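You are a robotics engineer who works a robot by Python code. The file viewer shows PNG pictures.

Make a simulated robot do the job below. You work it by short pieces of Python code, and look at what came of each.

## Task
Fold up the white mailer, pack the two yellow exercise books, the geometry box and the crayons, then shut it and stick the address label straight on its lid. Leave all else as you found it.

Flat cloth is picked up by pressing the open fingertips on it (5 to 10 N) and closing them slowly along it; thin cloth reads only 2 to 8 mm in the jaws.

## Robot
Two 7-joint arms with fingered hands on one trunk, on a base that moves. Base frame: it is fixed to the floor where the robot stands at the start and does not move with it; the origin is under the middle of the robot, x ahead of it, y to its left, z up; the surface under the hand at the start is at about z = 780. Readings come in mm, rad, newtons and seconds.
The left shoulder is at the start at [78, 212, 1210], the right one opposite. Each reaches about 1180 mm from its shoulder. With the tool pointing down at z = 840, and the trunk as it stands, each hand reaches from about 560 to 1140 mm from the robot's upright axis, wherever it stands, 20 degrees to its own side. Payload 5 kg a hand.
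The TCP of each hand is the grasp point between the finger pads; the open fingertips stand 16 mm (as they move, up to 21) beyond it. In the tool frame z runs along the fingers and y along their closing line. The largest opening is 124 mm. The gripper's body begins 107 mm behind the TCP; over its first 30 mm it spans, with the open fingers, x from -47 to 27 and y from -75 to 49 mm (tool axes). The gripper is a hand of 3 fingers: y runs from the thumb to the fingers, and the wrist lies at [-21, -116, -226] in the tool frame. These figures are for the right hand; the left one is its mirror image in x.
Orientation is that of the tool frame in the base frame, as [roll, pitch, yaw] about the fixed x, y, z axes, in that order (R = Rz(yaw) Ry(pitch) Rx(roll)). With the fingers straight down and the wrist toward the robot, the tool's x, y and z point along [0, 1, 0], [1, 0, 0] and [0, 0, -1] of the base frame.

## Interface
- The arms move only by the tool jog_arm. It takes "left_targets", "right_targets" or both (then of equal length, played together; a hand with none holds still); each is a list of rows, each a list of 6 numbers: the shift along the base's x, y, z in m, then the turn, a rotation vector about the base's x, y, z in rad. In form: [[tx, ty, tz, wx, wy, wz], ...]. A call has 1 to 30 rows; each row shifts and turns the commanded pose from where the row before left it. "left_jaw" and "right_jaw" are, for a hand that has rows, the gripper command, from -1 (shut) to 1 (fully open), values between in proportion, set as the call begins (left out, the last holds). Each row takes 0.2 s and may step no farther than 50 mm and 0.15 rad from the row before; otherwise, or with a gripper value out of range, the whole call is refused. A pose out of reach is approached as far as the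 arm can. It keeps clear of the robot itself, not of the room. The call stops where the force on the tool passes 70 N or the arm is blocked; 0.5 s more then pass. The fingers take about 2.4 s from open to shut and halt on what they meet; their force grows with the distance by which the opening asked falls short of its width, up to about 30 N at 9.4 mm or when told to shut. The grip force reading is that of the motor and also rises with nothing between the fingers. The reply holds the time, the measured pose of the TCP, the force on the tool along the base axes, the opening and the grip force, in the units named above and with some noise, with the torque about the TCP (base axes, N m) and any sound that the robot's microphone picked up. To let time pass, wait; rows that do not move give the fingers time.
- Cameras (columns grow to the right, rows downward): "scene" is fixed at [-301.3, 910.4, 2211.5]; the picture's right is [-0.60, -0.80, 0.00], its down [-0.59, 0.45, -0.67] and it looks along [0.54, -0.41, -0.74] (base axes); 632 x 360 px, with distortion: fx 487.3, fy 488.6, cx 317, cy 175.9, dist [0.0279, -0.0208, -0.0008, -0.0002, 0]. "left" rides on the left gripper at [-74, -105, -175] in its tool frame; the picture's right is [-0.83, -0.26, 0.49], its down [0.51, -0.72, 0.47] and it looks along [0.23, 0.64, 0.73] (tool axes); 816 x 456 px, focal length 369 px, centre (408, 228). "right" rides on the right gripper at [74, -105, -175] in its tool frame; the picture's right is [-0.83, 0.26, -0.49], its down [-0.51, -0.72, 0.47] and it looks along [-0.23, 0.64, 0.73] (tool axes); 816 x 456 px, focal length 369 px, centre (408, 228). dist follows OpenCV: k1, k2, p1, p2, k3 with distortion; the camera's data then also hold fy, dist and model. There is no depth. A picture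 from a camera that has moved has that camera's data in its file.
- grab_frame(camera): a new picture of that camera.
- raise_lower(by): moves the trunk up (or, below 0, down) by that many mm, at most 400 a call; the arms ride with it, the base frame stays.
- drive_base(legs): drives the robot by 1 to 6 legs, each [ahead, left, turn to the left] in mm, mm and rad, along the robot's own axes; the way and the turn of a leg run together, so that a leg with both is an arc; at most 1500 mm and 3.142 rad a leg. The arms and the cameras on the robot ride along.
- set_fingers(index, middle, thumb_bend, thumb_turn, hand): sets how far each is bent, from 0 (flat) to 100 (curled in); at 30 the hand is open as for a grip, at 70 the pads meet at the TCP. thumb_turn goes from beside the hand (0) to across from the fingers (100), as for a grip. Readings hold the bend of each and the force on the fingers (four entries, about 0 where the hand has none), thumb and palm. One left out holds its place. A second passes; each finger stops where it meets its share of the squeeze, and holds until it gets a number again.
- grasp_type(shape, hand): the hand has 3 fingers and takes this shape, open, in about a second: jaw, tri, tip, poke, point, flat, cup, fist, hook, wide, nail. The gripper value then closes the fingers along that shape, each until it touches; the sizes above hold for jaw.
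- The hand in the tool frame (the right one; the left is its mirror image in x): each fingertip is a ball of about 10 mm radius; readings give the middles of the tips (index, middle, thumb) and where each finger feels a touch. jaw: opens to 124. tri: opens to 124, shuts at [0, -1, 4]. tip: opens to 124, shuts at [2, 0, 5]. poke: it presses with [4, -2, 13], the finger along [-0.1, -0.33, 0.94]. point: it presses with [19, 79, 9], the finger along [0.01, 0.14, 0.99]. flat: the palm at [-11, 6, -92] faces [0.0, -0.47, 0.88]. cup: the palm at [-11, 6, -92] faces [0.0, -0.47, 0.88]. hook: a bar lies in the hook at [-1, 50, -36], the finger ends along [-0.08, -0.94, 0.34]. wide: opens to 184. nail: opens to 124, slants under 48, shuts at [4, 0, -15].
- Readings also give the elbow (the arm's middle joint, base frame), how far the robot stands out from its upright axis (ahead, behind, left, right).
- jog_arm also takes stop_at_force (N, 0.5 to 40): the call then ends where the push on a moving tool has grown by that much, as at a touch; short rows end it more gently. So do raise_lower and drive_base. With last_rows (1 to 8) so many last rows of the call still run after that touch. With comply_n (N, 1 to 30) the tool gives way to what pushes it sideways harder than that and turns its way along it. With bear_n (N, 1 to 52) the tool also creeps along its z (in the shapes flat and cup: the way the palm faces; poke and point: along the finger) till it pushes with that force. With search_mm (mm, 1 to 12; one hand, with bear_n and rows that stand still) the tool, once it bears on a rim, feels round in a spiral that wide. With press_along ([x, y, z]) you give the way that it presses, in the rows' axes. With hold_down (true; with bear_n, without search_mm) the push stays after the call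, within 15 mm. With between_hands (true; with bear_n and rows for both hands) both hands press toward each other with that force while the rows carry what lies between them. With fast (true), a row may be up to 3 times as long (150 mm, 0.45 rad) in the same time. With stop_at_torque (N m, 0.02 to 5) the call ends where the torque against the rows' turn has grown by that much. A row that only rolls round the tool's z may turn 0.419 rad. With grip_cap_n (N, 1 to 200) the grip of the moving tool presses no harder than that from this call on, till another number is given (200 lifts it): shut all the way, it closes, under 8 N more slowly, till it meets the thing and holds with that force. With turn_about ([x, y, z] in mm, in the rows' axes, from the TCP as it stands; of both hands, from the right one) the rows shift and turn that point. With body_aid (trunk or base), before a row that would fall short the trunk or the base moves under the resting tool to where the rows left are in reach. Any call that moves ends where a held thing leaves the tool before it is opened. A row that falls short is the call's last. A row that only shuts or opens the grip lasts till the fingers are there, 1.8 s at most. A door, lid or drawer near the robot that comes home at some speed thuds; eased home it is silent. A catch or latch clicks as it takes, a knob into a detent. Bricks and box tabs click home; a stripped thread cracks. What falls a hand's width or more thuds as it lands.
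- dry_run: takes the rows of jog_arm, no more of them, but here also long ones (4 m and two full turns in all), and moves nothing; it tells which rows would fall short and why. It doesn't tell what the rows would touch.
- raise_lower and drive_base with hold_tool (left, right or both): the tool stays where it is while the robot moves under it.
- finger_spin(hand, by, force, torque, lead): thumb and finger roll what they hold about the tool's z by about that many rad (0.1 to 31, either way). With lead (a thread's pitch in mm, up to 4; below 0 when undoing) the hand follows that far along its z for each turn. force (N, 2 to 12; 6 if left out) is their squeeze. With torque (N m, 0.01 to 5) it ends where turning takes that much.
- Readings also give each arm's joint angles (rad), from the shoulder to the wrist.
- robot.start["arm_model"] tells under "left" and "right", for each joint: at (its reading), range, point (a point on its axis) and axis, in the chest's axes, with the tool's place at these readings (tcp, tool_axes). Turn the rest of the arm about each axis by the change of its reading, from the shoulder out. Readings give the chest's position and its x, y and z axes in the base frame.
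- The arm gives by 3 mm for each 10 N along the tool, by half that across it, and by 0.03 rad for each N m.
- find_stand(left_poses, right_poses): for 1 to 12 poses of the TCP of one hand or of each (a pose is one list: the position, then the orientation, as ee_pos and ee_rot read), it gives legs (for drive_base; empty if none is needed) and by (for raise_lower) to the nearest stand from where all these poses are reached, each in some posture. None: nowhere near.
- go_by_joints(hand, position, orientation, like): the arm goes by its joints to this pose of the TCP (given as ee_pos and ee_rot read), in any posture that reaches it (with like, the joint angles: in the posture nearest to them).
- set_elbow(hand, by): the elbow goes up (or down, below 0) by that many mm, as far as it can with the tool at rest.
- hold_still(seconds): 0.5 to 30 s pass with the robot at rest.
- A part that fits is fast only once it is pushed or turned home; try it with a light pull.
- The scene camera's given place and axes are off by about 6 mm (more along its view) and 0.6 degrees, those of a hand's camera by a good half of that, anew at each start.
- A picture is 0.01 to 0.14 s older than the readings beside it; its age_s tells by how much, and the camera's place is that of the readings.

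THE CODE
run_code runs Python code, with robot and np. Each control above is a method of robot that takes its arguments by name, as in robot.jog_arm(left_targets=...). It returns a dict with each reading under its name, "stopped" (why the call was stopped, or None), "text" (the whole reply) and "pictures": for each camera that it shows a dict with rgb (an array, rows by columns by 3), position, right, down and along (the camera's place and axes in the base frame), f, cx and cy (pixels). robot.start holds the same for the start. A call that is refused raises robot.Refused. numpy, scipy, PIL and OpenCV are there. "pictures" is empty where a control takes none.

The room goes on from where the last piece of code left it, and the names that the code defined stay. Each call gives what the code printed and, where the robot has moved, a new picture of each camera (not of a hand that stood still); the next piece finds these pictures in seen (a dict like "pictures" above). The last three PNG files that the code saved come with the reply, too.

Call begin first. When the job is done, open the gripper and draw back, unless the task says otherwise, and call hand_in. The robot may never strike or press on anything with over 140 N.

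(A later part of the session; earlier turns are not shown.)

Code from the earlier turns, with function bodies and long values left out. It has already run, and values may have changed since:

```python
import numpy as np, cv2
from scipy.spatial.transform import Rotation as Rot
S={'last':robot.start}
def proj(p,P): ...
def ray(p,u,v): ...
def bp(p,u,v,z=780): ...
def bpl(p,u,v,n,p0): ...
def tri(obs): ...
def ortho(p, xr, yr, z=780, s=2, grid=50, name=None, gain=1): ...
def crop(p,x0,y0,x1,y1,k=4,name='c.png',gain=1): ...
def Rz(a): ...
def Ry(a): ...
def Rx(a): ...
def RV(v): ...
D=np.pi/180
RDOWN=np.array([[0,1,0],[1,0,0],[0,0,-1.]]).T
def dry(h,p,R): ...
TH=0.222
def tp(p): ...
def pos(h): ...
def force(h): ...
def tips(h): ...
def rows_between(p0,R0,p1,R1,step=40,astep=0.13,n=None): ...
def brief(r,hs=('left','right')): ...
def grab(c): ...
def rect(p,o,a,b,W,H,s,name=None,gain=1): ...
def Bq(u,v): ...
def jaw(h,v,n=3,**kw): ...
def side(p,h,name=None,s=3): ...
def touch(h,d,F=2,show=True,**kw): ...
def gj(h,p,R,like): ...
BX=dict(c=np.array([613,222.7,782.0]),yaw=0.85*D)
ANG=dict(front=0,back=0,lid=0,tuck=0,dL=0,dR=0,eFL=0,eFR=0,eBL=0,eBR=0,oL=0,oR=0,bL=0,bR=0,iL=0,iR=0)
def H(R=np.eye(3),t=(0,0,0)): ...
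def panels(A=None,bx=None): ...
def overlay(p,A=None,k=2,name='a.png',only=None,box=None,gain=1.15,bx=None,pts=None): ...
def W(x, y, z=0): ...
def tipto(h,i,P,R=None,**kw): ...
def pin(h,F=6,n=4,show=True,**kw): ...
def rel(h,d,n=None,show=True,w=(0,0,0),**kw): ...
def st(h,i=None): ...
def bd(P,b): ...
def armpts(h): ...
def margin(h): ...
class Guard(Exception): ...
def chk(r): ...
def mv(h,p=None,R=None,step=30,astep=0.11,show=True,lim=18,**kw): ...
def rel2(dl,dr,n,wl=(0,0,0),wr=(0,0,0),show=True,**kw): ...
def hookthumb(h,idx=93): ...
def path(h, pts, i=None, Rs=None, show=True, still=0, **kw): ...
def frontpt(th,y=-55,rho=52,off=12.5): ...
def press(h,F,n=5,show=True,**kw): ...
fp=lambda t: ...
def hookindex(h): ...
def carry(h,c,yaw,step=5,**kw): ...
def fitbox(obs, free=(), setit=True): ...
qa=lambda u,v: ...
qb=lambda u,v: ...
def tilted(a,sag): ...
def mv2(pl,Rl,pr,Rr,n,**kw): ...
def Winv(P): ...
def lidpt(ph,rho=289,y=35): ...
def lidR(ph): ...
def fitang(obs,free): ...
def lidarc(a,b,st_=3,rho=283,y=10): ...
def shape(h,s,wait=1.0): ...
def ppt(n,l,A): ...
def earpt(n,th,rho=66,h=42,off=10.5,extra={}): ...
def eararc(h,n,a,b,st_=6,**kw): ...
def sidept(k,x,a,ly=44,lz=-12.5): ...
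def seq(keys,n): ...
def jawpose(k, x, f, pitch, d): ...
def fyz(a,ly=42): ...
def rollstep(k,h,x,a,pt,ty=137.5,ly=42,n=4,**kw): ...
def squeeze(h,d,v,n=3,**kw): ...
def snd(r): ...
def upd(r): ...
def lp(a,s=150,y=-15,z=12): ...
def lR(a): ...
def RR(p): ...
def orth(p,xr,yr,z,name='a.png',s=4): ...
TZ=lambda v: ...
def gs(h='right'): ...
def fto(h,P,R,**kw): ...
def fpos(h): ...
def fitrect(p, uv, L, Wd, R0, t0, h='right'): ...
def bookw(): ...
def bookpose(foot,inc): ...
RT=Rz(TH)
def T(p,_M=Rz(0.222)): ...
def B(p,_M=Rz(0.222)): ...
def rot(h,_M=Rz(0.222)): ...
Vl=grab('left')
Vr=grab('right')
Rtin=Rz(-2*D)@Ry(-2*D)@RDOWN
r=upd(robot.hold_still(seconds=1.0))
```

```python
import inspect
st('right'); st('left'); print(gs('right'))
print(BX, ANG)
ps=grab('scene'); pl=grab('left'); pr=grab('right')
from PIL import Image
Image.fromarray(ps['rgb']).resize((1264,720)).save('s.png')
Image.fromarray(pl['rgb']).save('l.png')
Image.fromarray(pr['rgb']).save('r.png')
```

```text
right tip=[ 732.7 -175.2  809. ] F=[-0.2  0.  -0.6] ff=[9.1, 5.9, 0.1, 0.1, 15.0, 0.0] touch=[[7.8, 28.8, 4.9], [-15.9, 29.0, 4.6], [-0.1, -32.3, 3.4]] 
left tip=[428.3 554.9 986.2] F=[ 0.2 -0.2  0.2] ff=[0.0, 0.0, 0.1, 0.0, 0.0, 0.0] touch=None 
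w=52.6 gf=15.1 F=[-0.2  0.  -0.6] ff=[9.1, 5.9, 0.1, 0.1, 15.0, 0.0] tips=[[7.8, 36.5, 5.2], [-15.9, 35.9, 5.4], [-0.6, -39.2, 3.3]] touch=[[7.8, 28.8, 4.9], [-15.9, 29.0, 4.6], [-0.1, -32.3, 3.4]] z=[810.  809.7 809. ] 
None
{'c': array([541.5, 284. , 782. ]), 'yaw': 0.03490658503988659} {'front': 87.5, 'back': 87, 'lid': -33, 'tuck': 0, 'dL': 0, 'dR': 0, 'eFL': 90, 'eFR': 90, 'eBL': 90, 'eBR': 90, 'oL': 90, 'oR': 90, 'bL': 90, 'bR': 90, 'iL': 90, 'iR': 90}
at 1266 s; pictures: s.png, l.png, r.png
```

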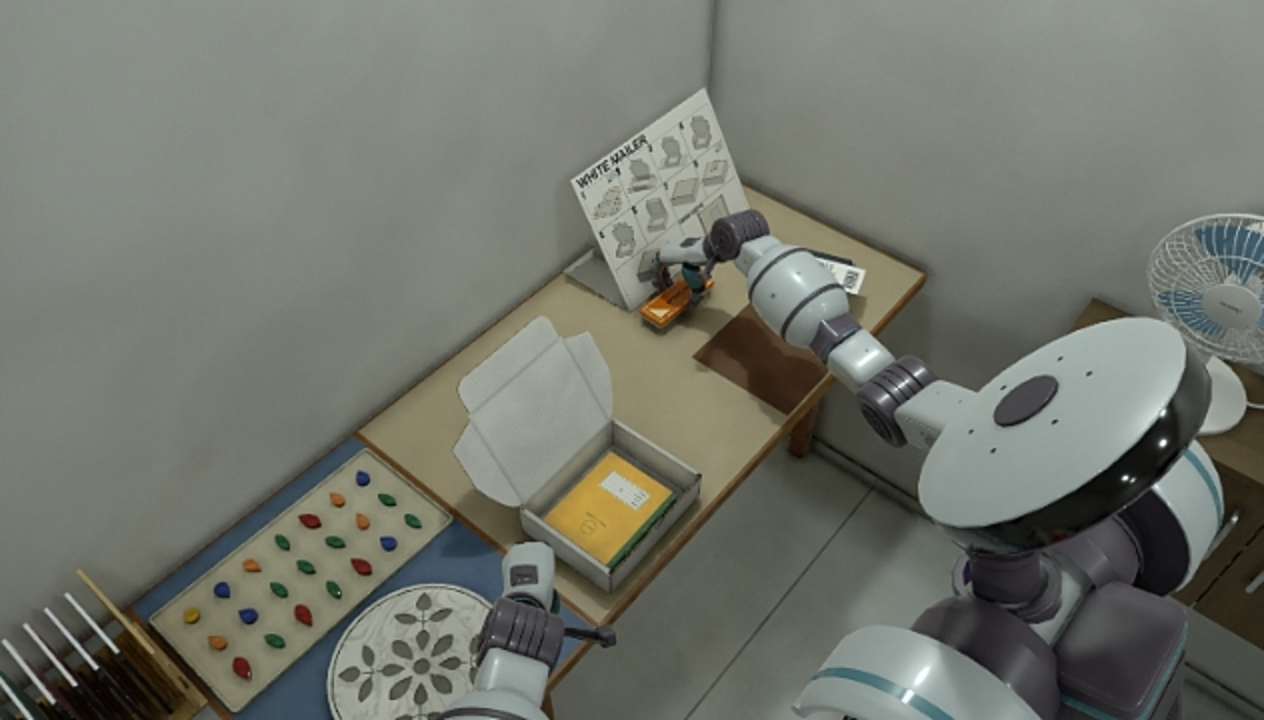

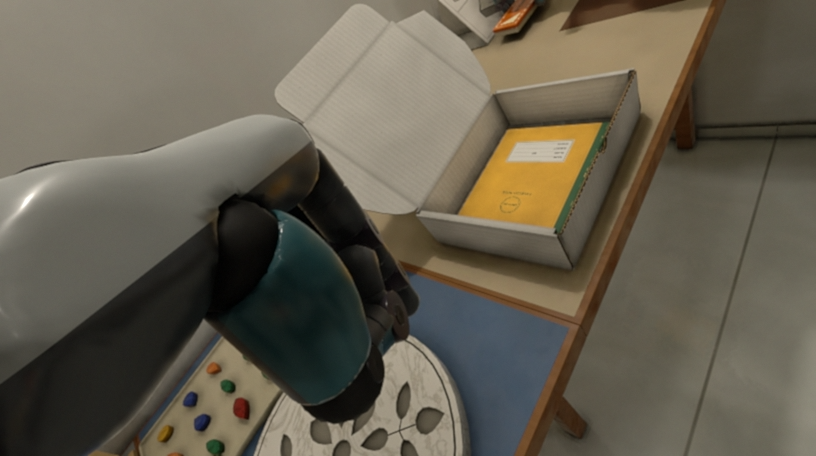

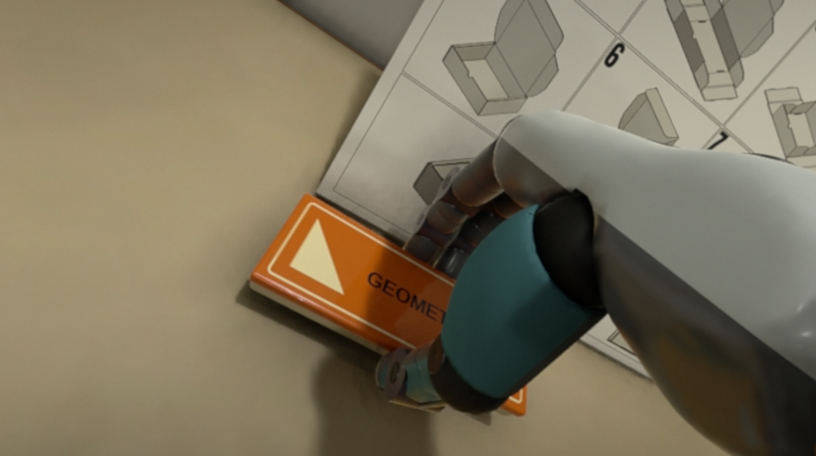

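```python
print(pos('right'), np.round(rot('right'),3))
r=mv('right',np.array([735,-177,850.]),Rtin,step=15)
r=mv('right',np.array([640,-150,930.]),Rtin,step=25)
gs('right')
print(margin('right'))
Rt2=Rz(2*D)@Ry(-2*D)@RDOWN if abs(D-np.pi/180)<1e-6 else None
print(D, Rt2)
print(dry('right',np.array([570,284,930.]),Rt2))
```

```text
[ 771.70152137 -175.93152621  813.8       ] [[ 0.035  0.999  0.039]
 [ 0.999 -0.035  0.002]
 [ 0.003  0.039 -0.999]]
t=1267.7 stopped=None
 right: p=[ 734.1 -178.1  848.6] rv=[ 0.  -1.9 -2.1] F=[ 1.4 -0.6 -0.4] w=52.6 gf=15.0 ff=[9.0, 5.8, 0.1, 0.0, 15.0, 0.0] elb=[188. -77. 990.]
  ! right_touch: [[8.4, 28.8, 5.0], [-15.9, 27.9, 4.8], [-0.7, -30.2, 3.5]]
   margin 146 disp
t=1269.4 stopped=None
 right: p=[ 639.3 -150.3  931.4] rv=[ 0.  -1.8 -2.1] F=[-0.2  0.  -1.5] w=52.7 gf=15.6 ff=[9.1, 5.2, 0.0, 0.1, 14.2, 0.0] elb=[130. -84. 945.]
  ! right_touch: [[7.4, 28.8, 4.8], [-16.4, 27.5, 5.0], [-0.2, -31.3, 4.5]]
   margin 203 disp
w=52.7 gf=15.6 F=[-0.2  0.  -1.5] ff=[9.1, 5.2, 0.0, 0.1, 14.2, 0.0] tips=[[8.1, 34.7, 4.8], [-15.9, 35.9, 5.4], [-0.6, -39.3, 2.7]] touch=[[7.4, 28.8, 4.8], [-16.4, 27.5, 5.0], [-0.2, -31.3, 4.5]] z=[927.7 927.1 927.5] 
(np.float64(203.21351116164192), 'disp')
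0.017453292519943295 [[-0.0348995   0.99878203  0.03487824]
 [ 0.99939083  0.03487824  0.00121797]
 [ 0.          0.0348995  -0.99939083]]
right hand would fall short: row 4, 5, 6, 7, 8, 9, 10, 11 (row 4: joint 5, 7 at its end (1 is at the shoulder); short by 22.0 mm and 0.017 rad; another posture of the arm reaches the last pose; with body_aid the robot looks for a place from which the rows are in reach)
right fingertips at the last pose, as now bent (base frame): [[526.0, 420.0, 927.0], [533.0, 397.0, 927.0], [457.0, 393.0, 926.0]]
None
at 1269 s; pictures: scene, right
```

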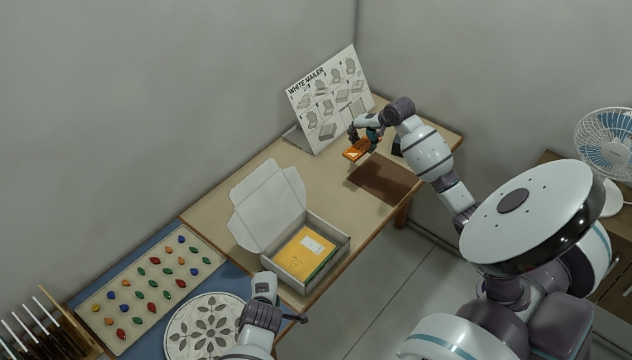

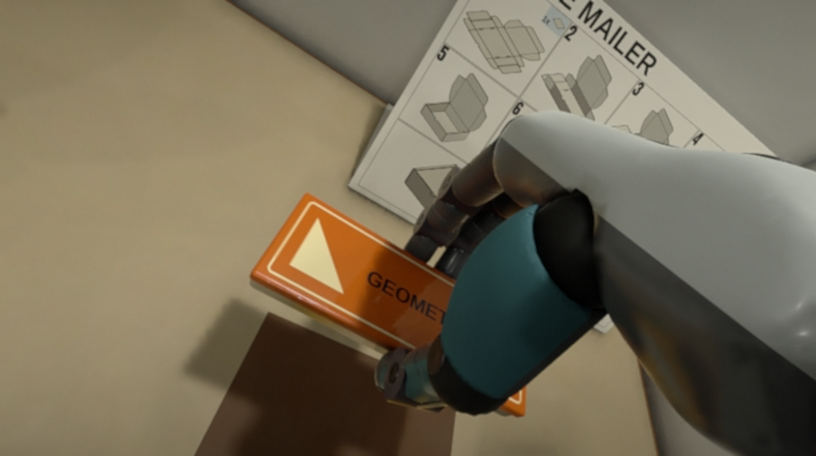

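```python
last=robot.hold_still(seconds=0.5)
print([k for k in last.keys()])
print(last['text'])
am=robot.start['arm_model']['right']
print(am)
```

```text
['stopped', 'text', 'time', 'left_ee_pos', 'left_ee_rot', 'left_contact_force', 'left_mean force', 'left_ft_torque', 'left_grip_width', 'left_grasp_force', 'left_shape', 'left_bend', 'left_finger forces', 'left_fingertips', 'left_joint angles', 'left_elbow', 'right_ee_pos', 'right_ee_rot', 'right_contact_force', 'right_mean force', 'right_ft_torque', 'right_grip_width', 'right_grasp_force', 'right_shape', 'right_bend', 'right_finger forces', 'right_fingertips', 'right_touch', 'right_joint angles', 'right_elbow', 'trunk travel left (down, up)', 'robot x, y, heading', 'stands out', 'chest position', 'chest axes', 'stops so far', 'pictures']
time: 1269.9
left_ee_pos: [295.3, 639.4, 989.3]
left_ee_rot: [2.965, -0.001, 1.097]
left_contact_force: [-0.5, 0.2, -0.1]
left_mean force: [-0.04, -0.03, 0.16]
left_ft_torque: [0.03, 0.03, 0.03]
left_grip_width: 0.3
left_grasp_force: 0.1
left_shape: poke
left_bend: [71.0, 93.0, 100.0, 100.0]
left_finger forces: [0.1, 0.1, 0.0, 0.0, 0.0, 0.0]
left_fingertips: [[-4.7, 0.8, 3.4], [13.3, -4.4, -56.6], [-9.1, -3.9, -50.0]]
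left_joint angles: [1.433, 1.314, -1.344, 2.314, 0.969, -0.703, 0.48]
left_elbow: [-169.7, 1013.1, 1243.6]
right_ee_pos: [656.8, -5.7, 931.7]
right_ee_rot: [3.113, 0.0, 1.757]
right_contact_force: [0.3, -0.4, -0.2]
right_mean force: [0.14, 0.4, -1.32]
right_ft_torque: [-0.01, 0.01, -0.01]
right_grip_width: 52.7
right_grasp_force: 15.0
right_shape: jaw
right_bend: [53.0, 53.0, 54.0, 100.0]
right_finger forces: [9.1, 5.2, 0.0, 0.0, 14.4, 0.1]
right_fingertips: [[8.1, 34.7, 4.8], [-15.9, 35.9, 5.4], [-0.6, -39.3, 2.7]]
right_touch: [[7.7, 29.1, 5.1], [-15.5, 28.5, 5.1], [0.1, -30.6, 4.3]]
right_joint angles: [0.806, 0.483, 0.188, 1.593, -2.651, 1.459, 3.016]
right_elbow: [148.1, -48.8, 950.3]
trunk travel left (down, up): [-497.0, 66.0]
robot x, y, heading: [-211.2, 322.1, 0.222]
stands out: [854.0, 260.0, 748.0, 586.0]
chest position: [-178.2, 328.4, 1316.8]
chest axes: [[0.9169, 0.205, -0.3424], [-0.2182, 0.9759, 0.0001], [0.3341, 0.0747, 0.9396]]
stops so far: 3, the hardest at 78 N
{'at': [1.22033, 0.5606, -0.27088, 2.18934, 0.62221, -2.00818, 0.57596], 'range': [[-1.15192, 2.96706], [-0.40143, 2.56563], [-2.56563, 2.56563], [0.03491, 2.51327], [-2.86234, 2.86234], [-2.00713, 2.00713], [-3.00197, 3.00197]], 'point': [[20.0, -128.0, 0.0], [20.0, -211.7, 0.0], [134.2, -288.1, -41.7], [417.2, -458.0, -108.3], [438.4, -399.2, 23.4], [413.6, -251.1, 283.4], [463.9, -251.1, 261.4]], 'axis': [[0.0, -1.0, 0.0], [-0.3433, 0.0, -0.9392], [0.7954, -0.5318, -0.2907], [-0.3894, -0.816, 0.4272], [-0.0828, 0.493, 0.8661], [0.2183, -0.839, 0.4984], [0.9159, -0.0001, -0.4014]], 'slides': [False, False, False, False, False, False, False], 'tcp': [625.0, -229.8, 143.6], 'tool_axes': [[0.0003, 1.0, 0.0004], [0.8718, -0.0005, 0.4899], [0.4899, 0.0002, -0.8718]]}
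at 1270 s; pictures: scene
```

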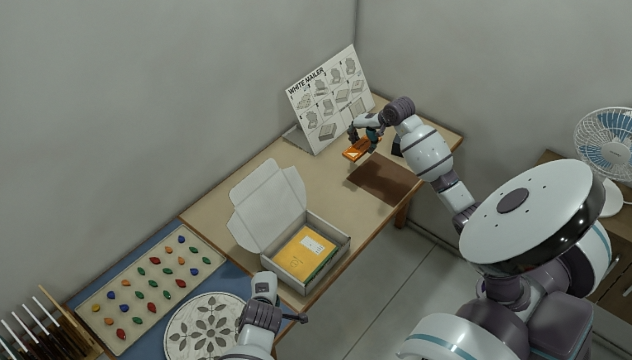

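```python
for p,R in [((600,-150,1080),Rtin),((600,-150,1120),Rz(-2*D)@Ry(-25*D)@RDOWN),((620,-150,1150),Rz(-2*D)@Ry(-45*D)@RDOWN),((570,284,930),Rz(2*D)@Ry(-25*D)@RDOWN)]:
    print(p); dry('right',np.array(p,float),R)
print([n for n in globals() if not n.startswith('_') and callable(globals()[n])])
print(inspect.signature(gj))
```

```text
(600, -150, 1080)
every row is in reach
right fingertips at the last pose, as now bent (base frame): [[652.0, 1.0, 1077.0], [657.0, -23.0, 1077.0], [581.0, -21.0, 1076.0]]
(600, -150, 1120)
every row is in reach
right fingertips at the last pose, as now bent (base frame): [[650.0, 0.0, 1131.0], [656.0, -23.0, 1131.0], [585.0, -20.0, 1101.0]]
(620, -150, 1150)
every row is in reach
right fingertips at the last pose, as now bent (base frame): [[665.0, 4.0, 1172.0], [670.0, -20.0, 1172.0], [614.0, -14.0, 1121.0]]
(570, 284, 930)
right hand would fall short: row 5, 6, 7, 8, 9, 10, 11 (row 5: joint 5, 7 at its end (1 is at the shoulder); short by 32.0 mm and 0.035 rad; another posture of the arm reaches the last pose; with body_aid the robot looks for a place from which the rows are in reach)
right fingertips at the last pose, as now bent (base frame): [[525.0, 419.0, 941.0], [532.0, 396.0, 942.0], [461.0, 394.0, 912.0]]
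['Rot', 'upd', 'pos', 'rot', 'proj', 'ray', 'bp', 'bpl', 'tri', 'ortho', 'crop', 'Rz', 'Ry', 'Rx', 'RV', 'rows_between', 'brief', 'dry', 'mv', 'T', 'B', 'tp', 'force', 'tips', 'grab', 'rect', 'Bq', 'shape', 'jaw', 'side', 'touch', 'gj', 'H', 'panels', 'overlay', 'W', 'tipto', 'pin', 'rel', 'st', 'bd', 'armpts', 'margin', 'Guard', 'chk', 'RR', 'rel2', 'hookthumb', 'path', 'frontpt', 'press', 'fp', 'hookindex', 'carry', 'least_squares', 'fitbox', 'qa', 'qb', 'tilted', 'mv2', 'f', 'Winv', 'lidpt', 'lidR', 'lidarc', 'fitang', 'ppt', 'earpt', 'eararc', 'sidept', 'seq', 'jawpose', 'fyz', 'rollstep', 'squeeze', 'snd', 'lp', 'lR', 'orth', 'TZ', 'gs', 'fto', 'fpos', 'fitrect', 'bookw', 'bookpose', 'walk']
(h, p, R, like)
at 1270 s; pictures: scene
```

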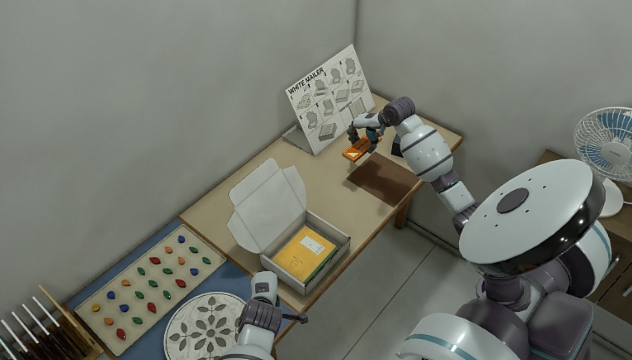

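```python
Ra=Rz(-2*D)@Ry(-25*D)@RDOWN
r=mv('right',np.array([600,-130,1110.]),Ra,step=25)
print(r['right_joint angles'])
q=np.array(r['right_joint angles']); like=q.copy(); like[4]+=np.pi; like[5]*=-1; like[6]-=np.pi
print(like)
try:
    r=gj('right',np.array([600,-60,1110.]),Ra,[float(x) for x in like])
except Exception as e:
    print('ERR',e)
gs('right')
last=robot.hold_still(seconds=0.5); upd(last); print(last['right_joint angles'], margin('right'))
```

```text
t=1272.3 stopped=None
 right: p=[ 600.2 -130.9 1110. ] rv=[ -0.6 -25.   -1.7] F=[ 0.1 -0.2 -0.4] w=52.6 gf=15.2 ff=[9.0, 5.1, 0.0, 0.0, 14.4, 0.0] elb=[133. -43. 928.]
  ! right_touch: [[8.1, 29.4, 5.5], [-16.5, 27.7, 5.1], [0.1, -31.2, 4.1]]
   margin 247 table
[0.789, 0.38, 0.403, 1.979, -2.632, 1.464, 2.967]
[ 0.789       0.38        0.403       1.979       0.50959265 -1.464
 -0.17459265]
ERR it found no way there; nothing moved
w=52.6 gf=15.2 F=[ 0.1 -0.2 -0.4] ff=[9.0, 5.1, 0.0, 0.0, 14.4, 0.0] tips=[[8.1, 34.7, 4.8], [-15.9, 35.9, 5.4], [-0.6, -39.3, 2.7]] touch=[[8.1, 29.4, 5.5], [-16.5, 27.7, 5.1], [0.1, -31.2, 4.1]] z=[1120.3 1120.3 1091. ] 
[0.789, 0.382, 0.403, 1.979, -2.63, 1.466, 2.967] (np.float64(247.94901768211537), 'cabinet')
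at 1273 s; pictures: scene, right
```

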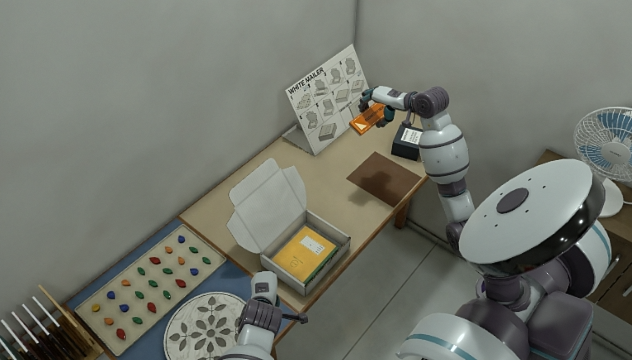

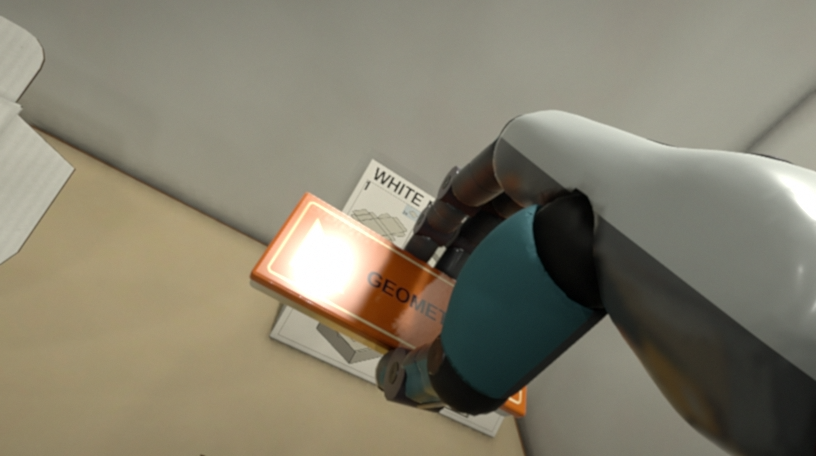

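```python
def FK(h,q,r=None,allp=False):
    r=r or last
    m=robot.start['arm_model'][h]
    Rm=np.eye(3); t=np.zeros(3); P=[]
    for i in range(7):
        a=np.array(m['axis'][i],float); a/=np.linalg.norm(a); p=np.array(m['point'][i],float)
        P.append(Rm@p+t)
        Ri=Rot.from_rotvec(a*(q[i]-m['at'][i])).as_matrix()
        t=Rm@(p-Ri@p)+t; Rm=Rm@Ri
    tcp=Rm@np.array(m['tcp'])+t; Rt=Rm@np.array(m['tool_axes']).T
    C=np.array(r['chest axes']).T; c=np.array(r['chest position'])
    Q=Rz(-0.222)
    out=Q@(C@tcp+c); Ro=Q@C@Rt
    U,_,Vt=np.linalg.svd(Ro); Ro=U@Vt
    if allp: return out,Ro,[Q@(C@p+c) for p in P]
    return out,Ro
q0=np.array(last['right_joint angles'])
p,R,P=FK('right',q0,allp=True); print(p,pos('right')); print(np.round(R,2),np.round(rot('right'),2)); print(np.round(P))
qs=[q0,np.array([0.7,0.4,0.3,1.75,-2.63,0.85,2.95]),np.array([0.7,0.4,0.3,1.6,-2.63,0.3,2.95]),np.array([0.7,0.4,0.3,1.6,0.51,-0.3,-0.19]),np.array([0.75,0.4,0.3,1.8,0.51,-0.9,-0.19]),np.array([0.79,0.38,0.3,1.95,0.51,-1.46,-0.1])]
for a,b in zip(qs[:-1],qs[1:]):
    for s in [0.25,0.5,0.75,1]:
        p,R,P=FK('right',a+(b-a)*s,allp=True); print(np.round(p),np.round(R[:,2],2),np.round(R[:,1],2),np.round(P[3]))
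    print()
```

```text
[ 598.02477881 -128.89431917 1110.02454443] [ 600.59601192 -130.54348115 1109.8       ]
[[ 0.03  0.91  0.42]
 [ 1.   -0.03 -0.02]
 [-0.    0.42 -0.91]] [[ 0.03  0.91  0.42]
 [ 1.   -0.03 -0.02]
 [-0.    0.42 -0.91]]
[[ -85.  232. 1310.]
 [ -85.  148. 1310.]
 [ -28.   95. 1189.]
 [ 131.  -44.  927.]
 [ 233.  -88. 1022.]
 [ 398. -144. 1266.]
 [ 446. -145. 1240.]]
[ 628. -135. 1096.] [ 0.48 -0.03 -0.88] [ 0.88 -0.03  0.48] [123. -45. 923.]
[ 654. -141. 1081.] [ 0.54 -0.04 -0.84] [ 0.84 -0.04  0.54] [114. -46. 919.]
[ 677. -148. 1064.] [ 0.6  -0.06 -0.8 ] [ 0.8  -0.05  0.6 ] [106. -47. 915.]
[ 697. -154. 1046.] [ 0.65 -0.08 -0.76] [ 0.76 -0.05  0.65] [ 97. -48. 912.]

[ 711. -169. 1056.] [ 0.72 -0.1  -0.69] [ 0.68 -0.07  0.73] [ 97. -48. 912.]
[ 722. -184. 1067.] [ 0.78 -0.13 -0.61] [ 0.61 -0.09  0.79] [ 97. -48. 912.]
[ 730. -200. 1078.] [ 0.83 -0.16 -0.53] [ 0.52 -0.1   0.85] [ 97. -48. 912.]
[ 735. -215. 1089.] [ 0.87 -0.2  -0.44] [ 0.43 -0.11  0.9 ] [ 97. -48. 912.]

[ 731. -198. 1141.] [ 0.95 -0.17 -0.25] [ 0.25 -0.02  0.97] [ 97. -48. 912.]
[ 720. -228. 1162.] [ 0.95 -0.27 -0.16] [ 0.15 -0.08  0.99] [ 97. -48. 912.]
[ 723. -249. 1132.] [ 0.9  -0.32 -0.29] [ 0.25 -0.16  0.96] [ 97. -48. 912.]
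[ 735. -215. 1089.] [ 0.87 -0.2  -0.44] [ 0.43 -0.11  0.9 ] [ 97. -48. 912.]

[ 732. -196. 1093.] [ 0.84 -0.16 -0.52] [ 0.51 -0.1   0.85] [102. -48. 914.]
[ 724. -178. 1096.] [ 0.8  -0.13 -0.59] [ 0.59 -0.08  0.81] [107. -48. 916.]
[ 713. -159. 1099.] [ 0.74 -0.1  -0.66] [ 0.66 -0.06  0.75] [112. -48. 919.]
[ 698. -142. 1101.] [ 0.68 -0.07 -0.73] [ 0.73 -0.03  0.69] [117. -48. 921.]

[ 683. -124. 1096.] [ 0.61 -0.04 -0.79] [ 0.79 -0.02  0.61] [121. -46. 922.]
[ 664. -108. 1091.] [ 0.54 -0.01 -0.84] [ 0.84 -0.02  0.54] [125. -44. 923.]
[ 642.  -93. 1087.] [ 0.45  0.02 -0.89] [ 0.89 -0.01  0.45] [129. -42. 925.]
[ 618.  -79. 1084.] [ 0.37  0.04 -0.93] [ 0.93 -0.    0.37] [134. -39. 926.]
at 1273 s; pictures: none, as the robot has not moved
```

```python
for q in [qs[2],qs[3],qs[5]]:
    p,R=FK('right',q)
    try:
        r=gj('right',p,R,[float(x) for x in q])
    except Exception as e:
        print('ERR',e); break
    last=robot.hold_still(seconds=0.5); upd(last); print(last['right_joint angles'], margin('right')); gs('right')
    if last['right_grip_width']<48: break
```

```text
ERR it found no way there; nothing moved
at 1273 s; pictures: scene
```

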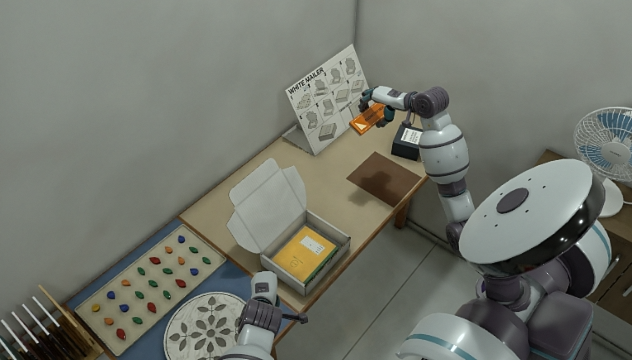

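```python
p,R=FK('right',qs[2])
dry('right',p,R)
r=mv('right',p,R,step=20,astep=0.08)
print(r['right_joint angles']); gs('right')
```

```text
every row is in reach
right fingertips at the last pose, as now bent (base frame): [[783.0, -40.0, 1119.0], [783.0, -64.0, 1119.0], [749.0, -47.0, 1053.0]]
t=1275.4 stopped=None
 right: p=[ 733.9 -215.9 1090.1] rv=[ -6.6 -64.1 -12.5] F=[ 1.1  0.1 -1.2] w=52.7 gf=14.6 ff=[8.4, 5.7, 0.0, 0.1, 15.1, 0.0] elb=[132.  23. 902.]
  ! right_touch: [[8.3, 28.0, 4.7], [-15.5, 29.1, 5.0], [-0.9, -32.6, 4.6]]
   margin 159 table
[0.764, 0.225, 0.473, 1.607, -2.372, 0.412, 2.487]
w=52.7 gf=14.6 F=[ 1.1  0.1 -1.2] ff=[8.4, 5.7, 0.0, 0.1, 15.1, 0.0] tips=[[8.1, 34.7, 4.8], [-15.9, 35.9, 5.4], [-1.2, -38.8, 3.4]] touch=[[8.3, 28.0, 4.7], [-15.5, 29.1, 5.0], [-0.9, -32.6, 4.6]] z=[1119.4 1119.8 1053.7]
at 1275 s; pictures: scene, right
```

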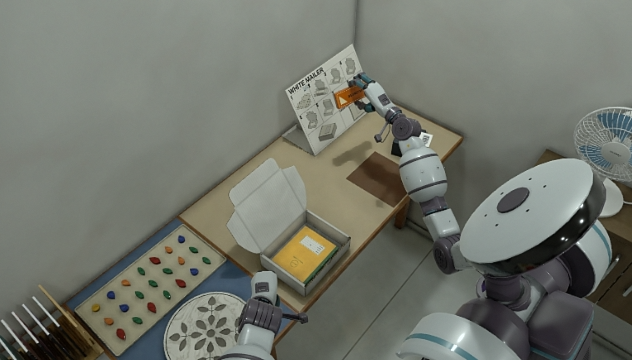

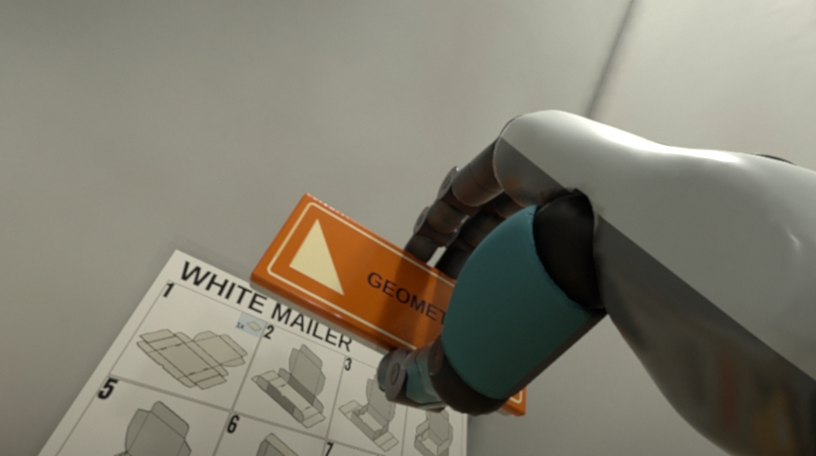

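```python
last=robot.hold_still(seconds=0.5); upd(last)
q=np.array(last['right_joint angles']); like=q.copy(); like[4]+=np.pi; like[5]*=-1; like[6]-=np.pi
try:
    r=gj('right',pos('right'),rot('right'),[float(x) for x in like])
except Exception as e:
    print('ERR',e)
last=robot.hold_still(seconds=0.5); upd(last); print(last['right_joint angles'], margin('right')); gs('right')
```

```text
ERR it found no way there; nothing moved
[0.763, 0.223, 0.473, 1.609, -2.375, 0.412, 2.489] (np.float64(159.03406628499155), 'table')
w=52.7 gf=15.1 F=[ 0.6 -0.9 -0.9] ff=[8.4, 5.7, 0.0, 0.1, 15.1, 0.0] tips=[[8.1, 34.7, 4.8], [-15.9, 35.9, 5.4], [-1.2, -38.8, 3.4]] touch=[[7.7, 28.3, 4.9], [-16.6, 27.9, 5.4], [-1.7, -31.7, 3.5]] z=[1119.3 1119.7 1053.6]
at 1276 s; pictures: scene
```

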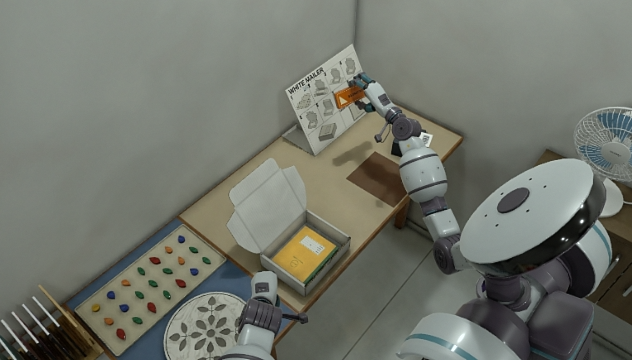

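```python
def jq(h,qt,n=4,**kw):
    """jog along the FK path of a joint interpolation (relative rows)"""
    global last
    q=np.array(last[h+'_joint angles']); rows=[]
    p0,R0=FK(h,q); Q=Rz(0.222)
    for k in range(1,n+1):
        p1,R1=FK(h,q+(np.array(qt)-q)*k/n)
        rows.append(list(Q@(p1-p0)/1000)+list(Q@Rot.from_matrix(R1@R0.T).as_rotvec())); p0,R0=p1,R1
    rows=[[float(x) for x in r_] for r_ in rows]
    last=robot.jog_arm(**{h+'_targets':rows},**kw); upd(last)
    print(last['stopped'],last[h+'_joint angles'],np.round(pos(h)),margin(h),last[h+'_grip_width'])
    return last
for j6 in [0.1,-0.25,-0.6]:
    q=np.array(last['right_joint angles']); q[5]=j6; q[3]-=0.05
    jq('right',q,5)
```

```text
None [0.773, 0.202, 0.496, 1.564, -2.318, 0.124, 2.407] [ 722. -265. 1118.] (np.float64(145.89776757346547), 'table') 52.3
None [0.764, 0.223, 0.475, 1.508, -2.276, -0.267, 2.389] [ 683. -323. 1146.] (np.float64(137.90739095068238), 'table') 52.3
None [0.763, 0.225, 0.471, 1.461, -2.267, -0.602, 2.377] [ 629. -363. 1154.] (np.float64(125.31578501663952), 'table') 52.3
at 1281 s; pictures: scene, right
```

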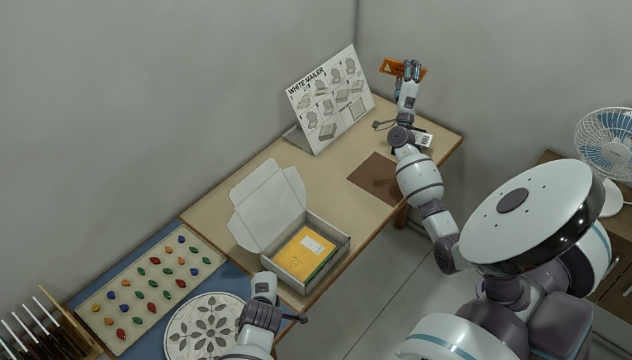

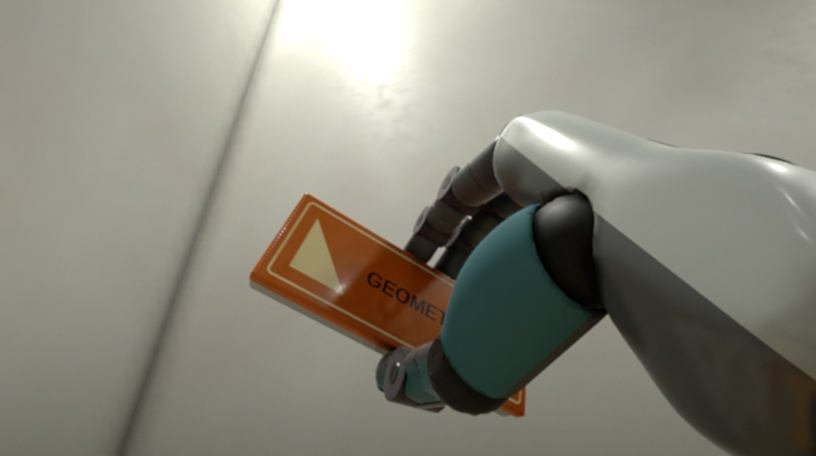

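```python
q=np.array(last['right_joint angles'])
qe=np.array([0.76,0.25,0.42,1.65,0.5,-0.6,-0.3])
ok=True
for s in np.linspace(0,1,8):
    p,R=FK('right',q+(qe-q)*s); print(np.round(p),np.round(R[:,2],2))
    if p[1]<-430 or p[2]<1000: ok=False
if ok:
    for s in np.linspace(0,1,7)[1:]:
        jq('right',q+(qe-q)*s,5)
        if last['stopped'] or last['right_grip_width']<48: break
```

```text
[ 628. -364. 1156.] [ 0.64 -0.76  0.07]
[ 624. -388. 1125.] [ 0.59 -0.8  -0.11]
[ 633. -393. 1088.] [ 0.58 -0.76 -0.31]
[ 652. -378. 1054.] [ 0.59 -0.65 -0.48]
[ 676. -345. 1032.] [ 0.62 -0.52 -0.59]
[ 701. -299. 1025.] [ 0.66 -0.38 -0.65]
[ 720. -245. 1036.] [ 0.72 -0.24 -0.65]
[ 732. -190. 1065.] [ 0.79 -0.12 -0.6 ]
None [0.813, 0.141, 0.571, 1.497, -1.955, -0.496, 1.986] [ 625. -391. 1118.] (np.float64(128.782541757253), 'table') 52.3
None [0.834, 0.115, 0.6, 1.515, -1.473, -0.447, 1.456] [ 641. -390. 1074.] (np.float64(135.0346671715604), 'table') 52.3
None [0.768, 0.229, 0.456, 1.555, -0.876, -0.599, 1.019] [ 666. -363. 1039.] (np.float64(146.80304285078586), 'table') 52.3
None [0.712, 0.353, 0.318, 1.587, -0.483, -0.654, 0.812] [ 694. -313. 1024.] (np.float64(162.24972830872076), 'table') 52.3
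None [0.67, 0.527, 0.161, 1.618, -0.126, -0.62, 0.691] [ 718. -254. 1032.] (np.float64(179.80373907990162), 'disp') 52.3
None [0.656, 0.677, 0.023, 1.649, 0.106, -0.447, 0.609] [ 733. -191. 1066.] (np.float64(145.8939177130191), 'cabinet') 52.3
at 1289 s; pictures: scene, right
```

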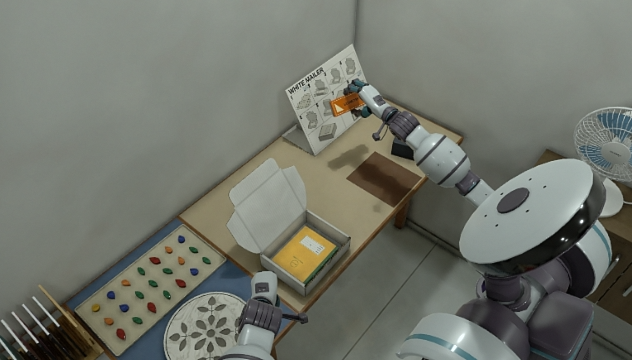

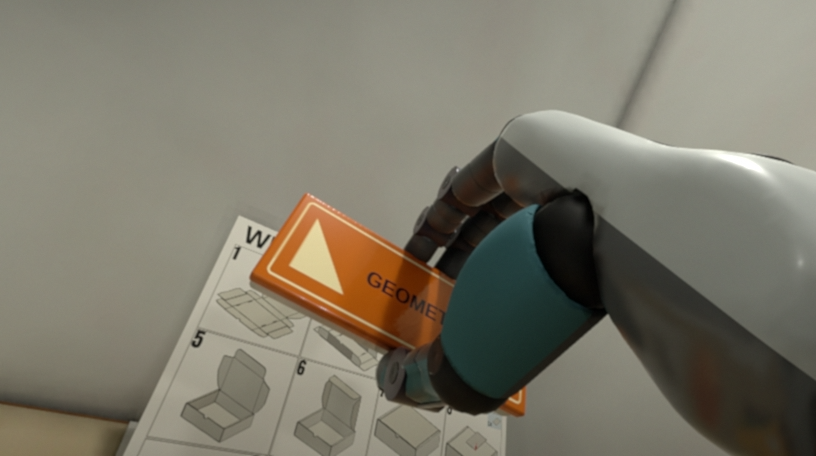

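```python
Rt2=Rz(2*D)@Ry(-2*D)@RDOWN
r=mv('right',np.array([620,-60,1020.]),Rz(0)@Ry(-20*D)@RDOWN,step=25,astep=0.08); print(r['right_joint angles'])
dry('right',np.array([560,284,930.]),Rt2)
```

```text
t=1293.8 stopped=None
 right: p=[ 620.1  -55.3 1019.4] rv=[ -0.  -20.2  -0.4] F=[-0.  -0.6 -1.7] w=52.2 gf=15.0 ff=[7.7, 6.0, 0.0, 0.1, 14.1, 0.0] elb=[  43. -239. 1057.]
  ! right_touch: [[9.0, 29.4, 4.3], [-15.4, 28.2, 4.9], [-0.4, -31.1, 4.1]]
   margin 106 fan
[0.695, 0.963, -0.236, 1.955, 0.613, -1.028, 0.532]
every row is in reach
right fingertips at the last pose, as now bent (base frame): [[516.0, 415.0, 927.0], [522.0, 393.0, 927.0], [447.0, 388.0, 925.0]]
at 1294 s; pictures: scene, right
```

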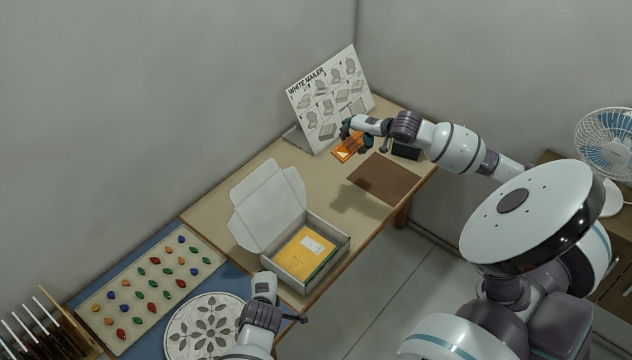

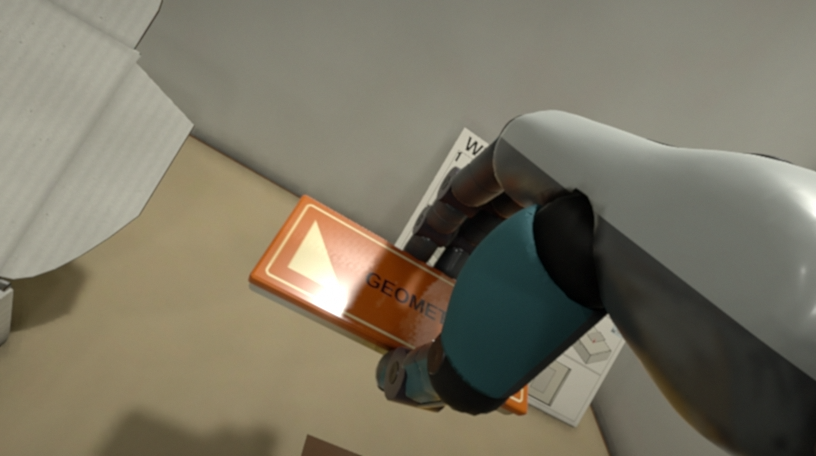

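```python
r=mv('right',np.array([570,100,960.]),Rt2,step=25,astep=0.08)
r=mv('right',np.array([560,284,900.]),Rt2,step=25); print(r['right_joint angles'])
pl=grab('left'); pr=grab('right')
overlay(pr,ANG,k=2,name='a.png'); overlay(pl,ANG,k=2,name='b.png')
```

```text
t=1297.4 stopped=None
 right: p=[569.2  97.5 958.1] rv=[ 0.  -1.9  2.3] F=[-0.5  0.  -1.2] w=52.2 gf=15.1 ff=[8.2, 5.9, 0.0, 0.1, 14.3, 0.0] elb=[ 114. -177. 1018.]
  ! right_touch: [[9.4, 29.4, 5.0], [-15.3, 29.1, 5.2], [0.1, -31.2, 3.9]]
   margin 145 cabinet
t=1300.1 stopped=None
 right: p=[559.9 284.8 899.8] rv=[ 0.  -1.9  2.3] F=[ 0.4  0.4 -1.4] w=52.2 gf=14.5 ff=[8.5, 5.5, 0.1, 0.0, 14.0, 0.0] elb=[169. -48. 949.]
  ! right_touch: [[9.0, 28.5, 5.1], [-16.4, 28.0, 4.4], [0.0, -31.6, 4.0]]
   margin 200 table
[0.908, 0.475, -0.716, 1.979, 0.284, -1.548, 0.766]
at 1300 s; pictures: scene, right, a.png, b.png
```

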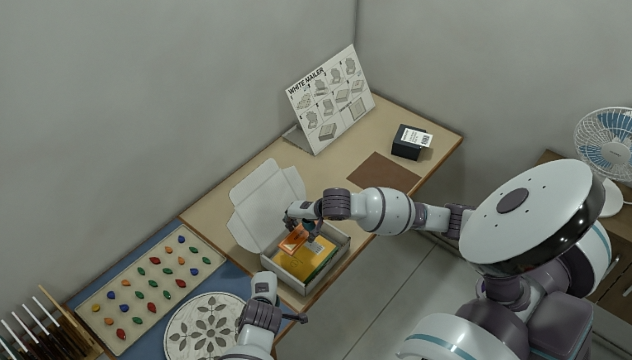

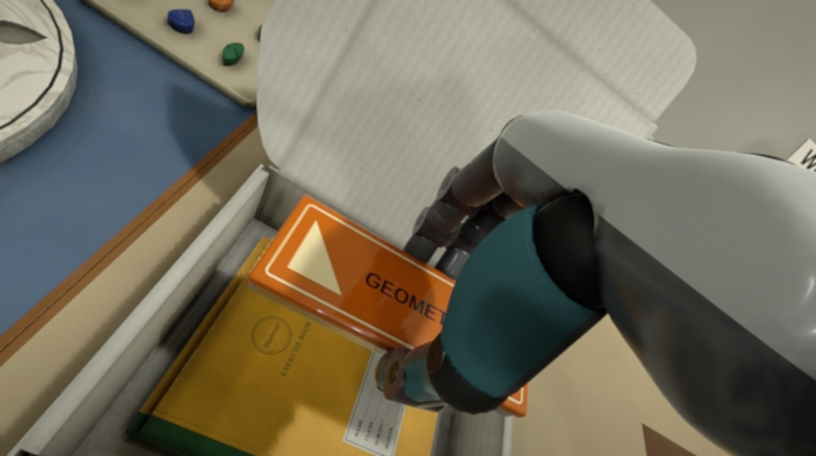

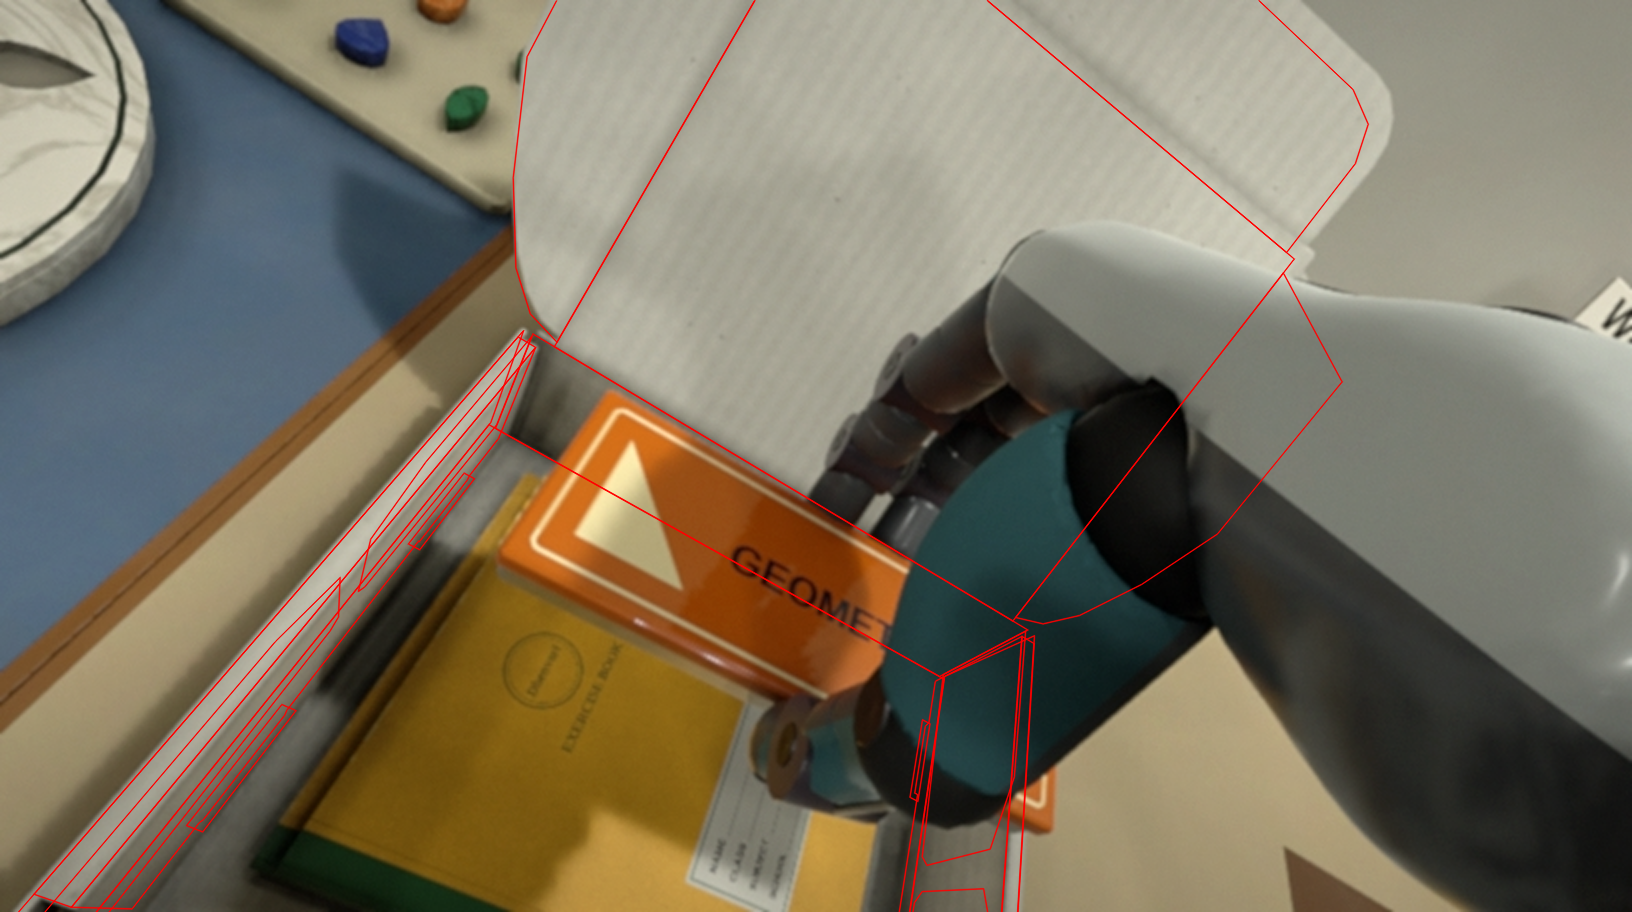

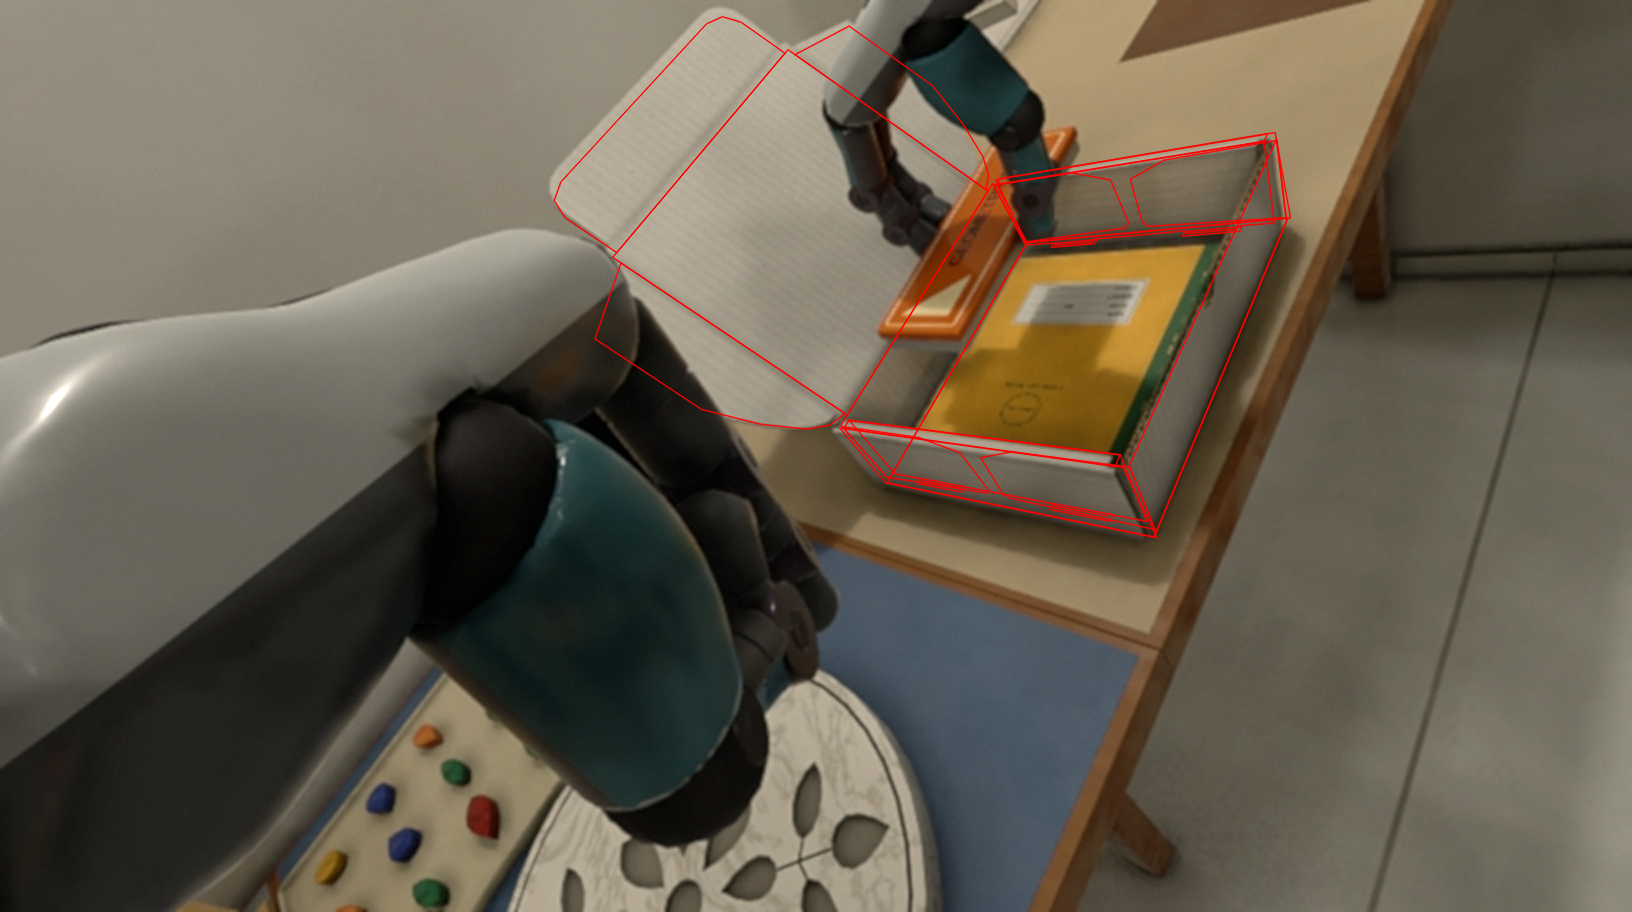

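```python
P=W(4,0,0)
r=mv('right',np.array([P[0],P[1],835.]),Rt2,step=15,stop_at_force=4)
r=touch('right',np.array([0,0,-30.]),F=2.0)
gs('right')
pl=grab('left'); crop(pl,400,40,680,280,k=4,name='b.png')
```

```text
t=1303.1 stopped=None
 right: p=[545.5 284.2 836.6] rv=[-0.  -1.9  1.8] F=[ 0.6 -0.3 -0.8] w=52.4 gf=14.4 ff=[8.5, 5.5, 0.0, 0.0, 14.0, 0.0] elb=[136. -55. 937.]
  ! right_touch: [[9.1, 28.4, 5.2], [-16.2, 28.6, 4.3], [0.5, -31.6, 2.7]]
   margin 173 table
t=1306.4 stopped=stopped in row 14 (right hand): the force on the tool changed by as much as was asked; the commanded pose now lies on the row's line, as far along as the tool got
 right: p=[545.4 285.8 812.3] rv=[-0.  -1.9  1.8] F=[-0.  -0.5  0. ] w=52.8 gf=14.8 ff=[9.2, 5.8, 0.0, 0.0, 15.2, 0.0] elb=[130. -55. 933.]
  ! right_touch: [[9.1, 29.1, 4.9], [-15.6, 29.5, 4.4], [-0.8, -31.2, 4.0]]
w=52.8 gf=14.8 F=[-0.  -0.5  0. ] ff=[9.2, 5.8, 0.0, 0.0, 15.2, 0.0] tips=[[9.1, 35.0, 5.3], [-15.7, 35.9, 3.8], [-0.5, -39.2, 4.7]] touch=[[9.1, 29.1, 4.9], [-15.6, 29.5, 4.4], [-0.8, -31.2, 4.0]] z=[808.2 809.7 806.3] stopped in row 14 (right hand): the force on the tool changed by as much as was asked; the commanded pose now lies on the row's line, as far along as the tool got
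at 1306 s; pictures: scene, right, b.png
```

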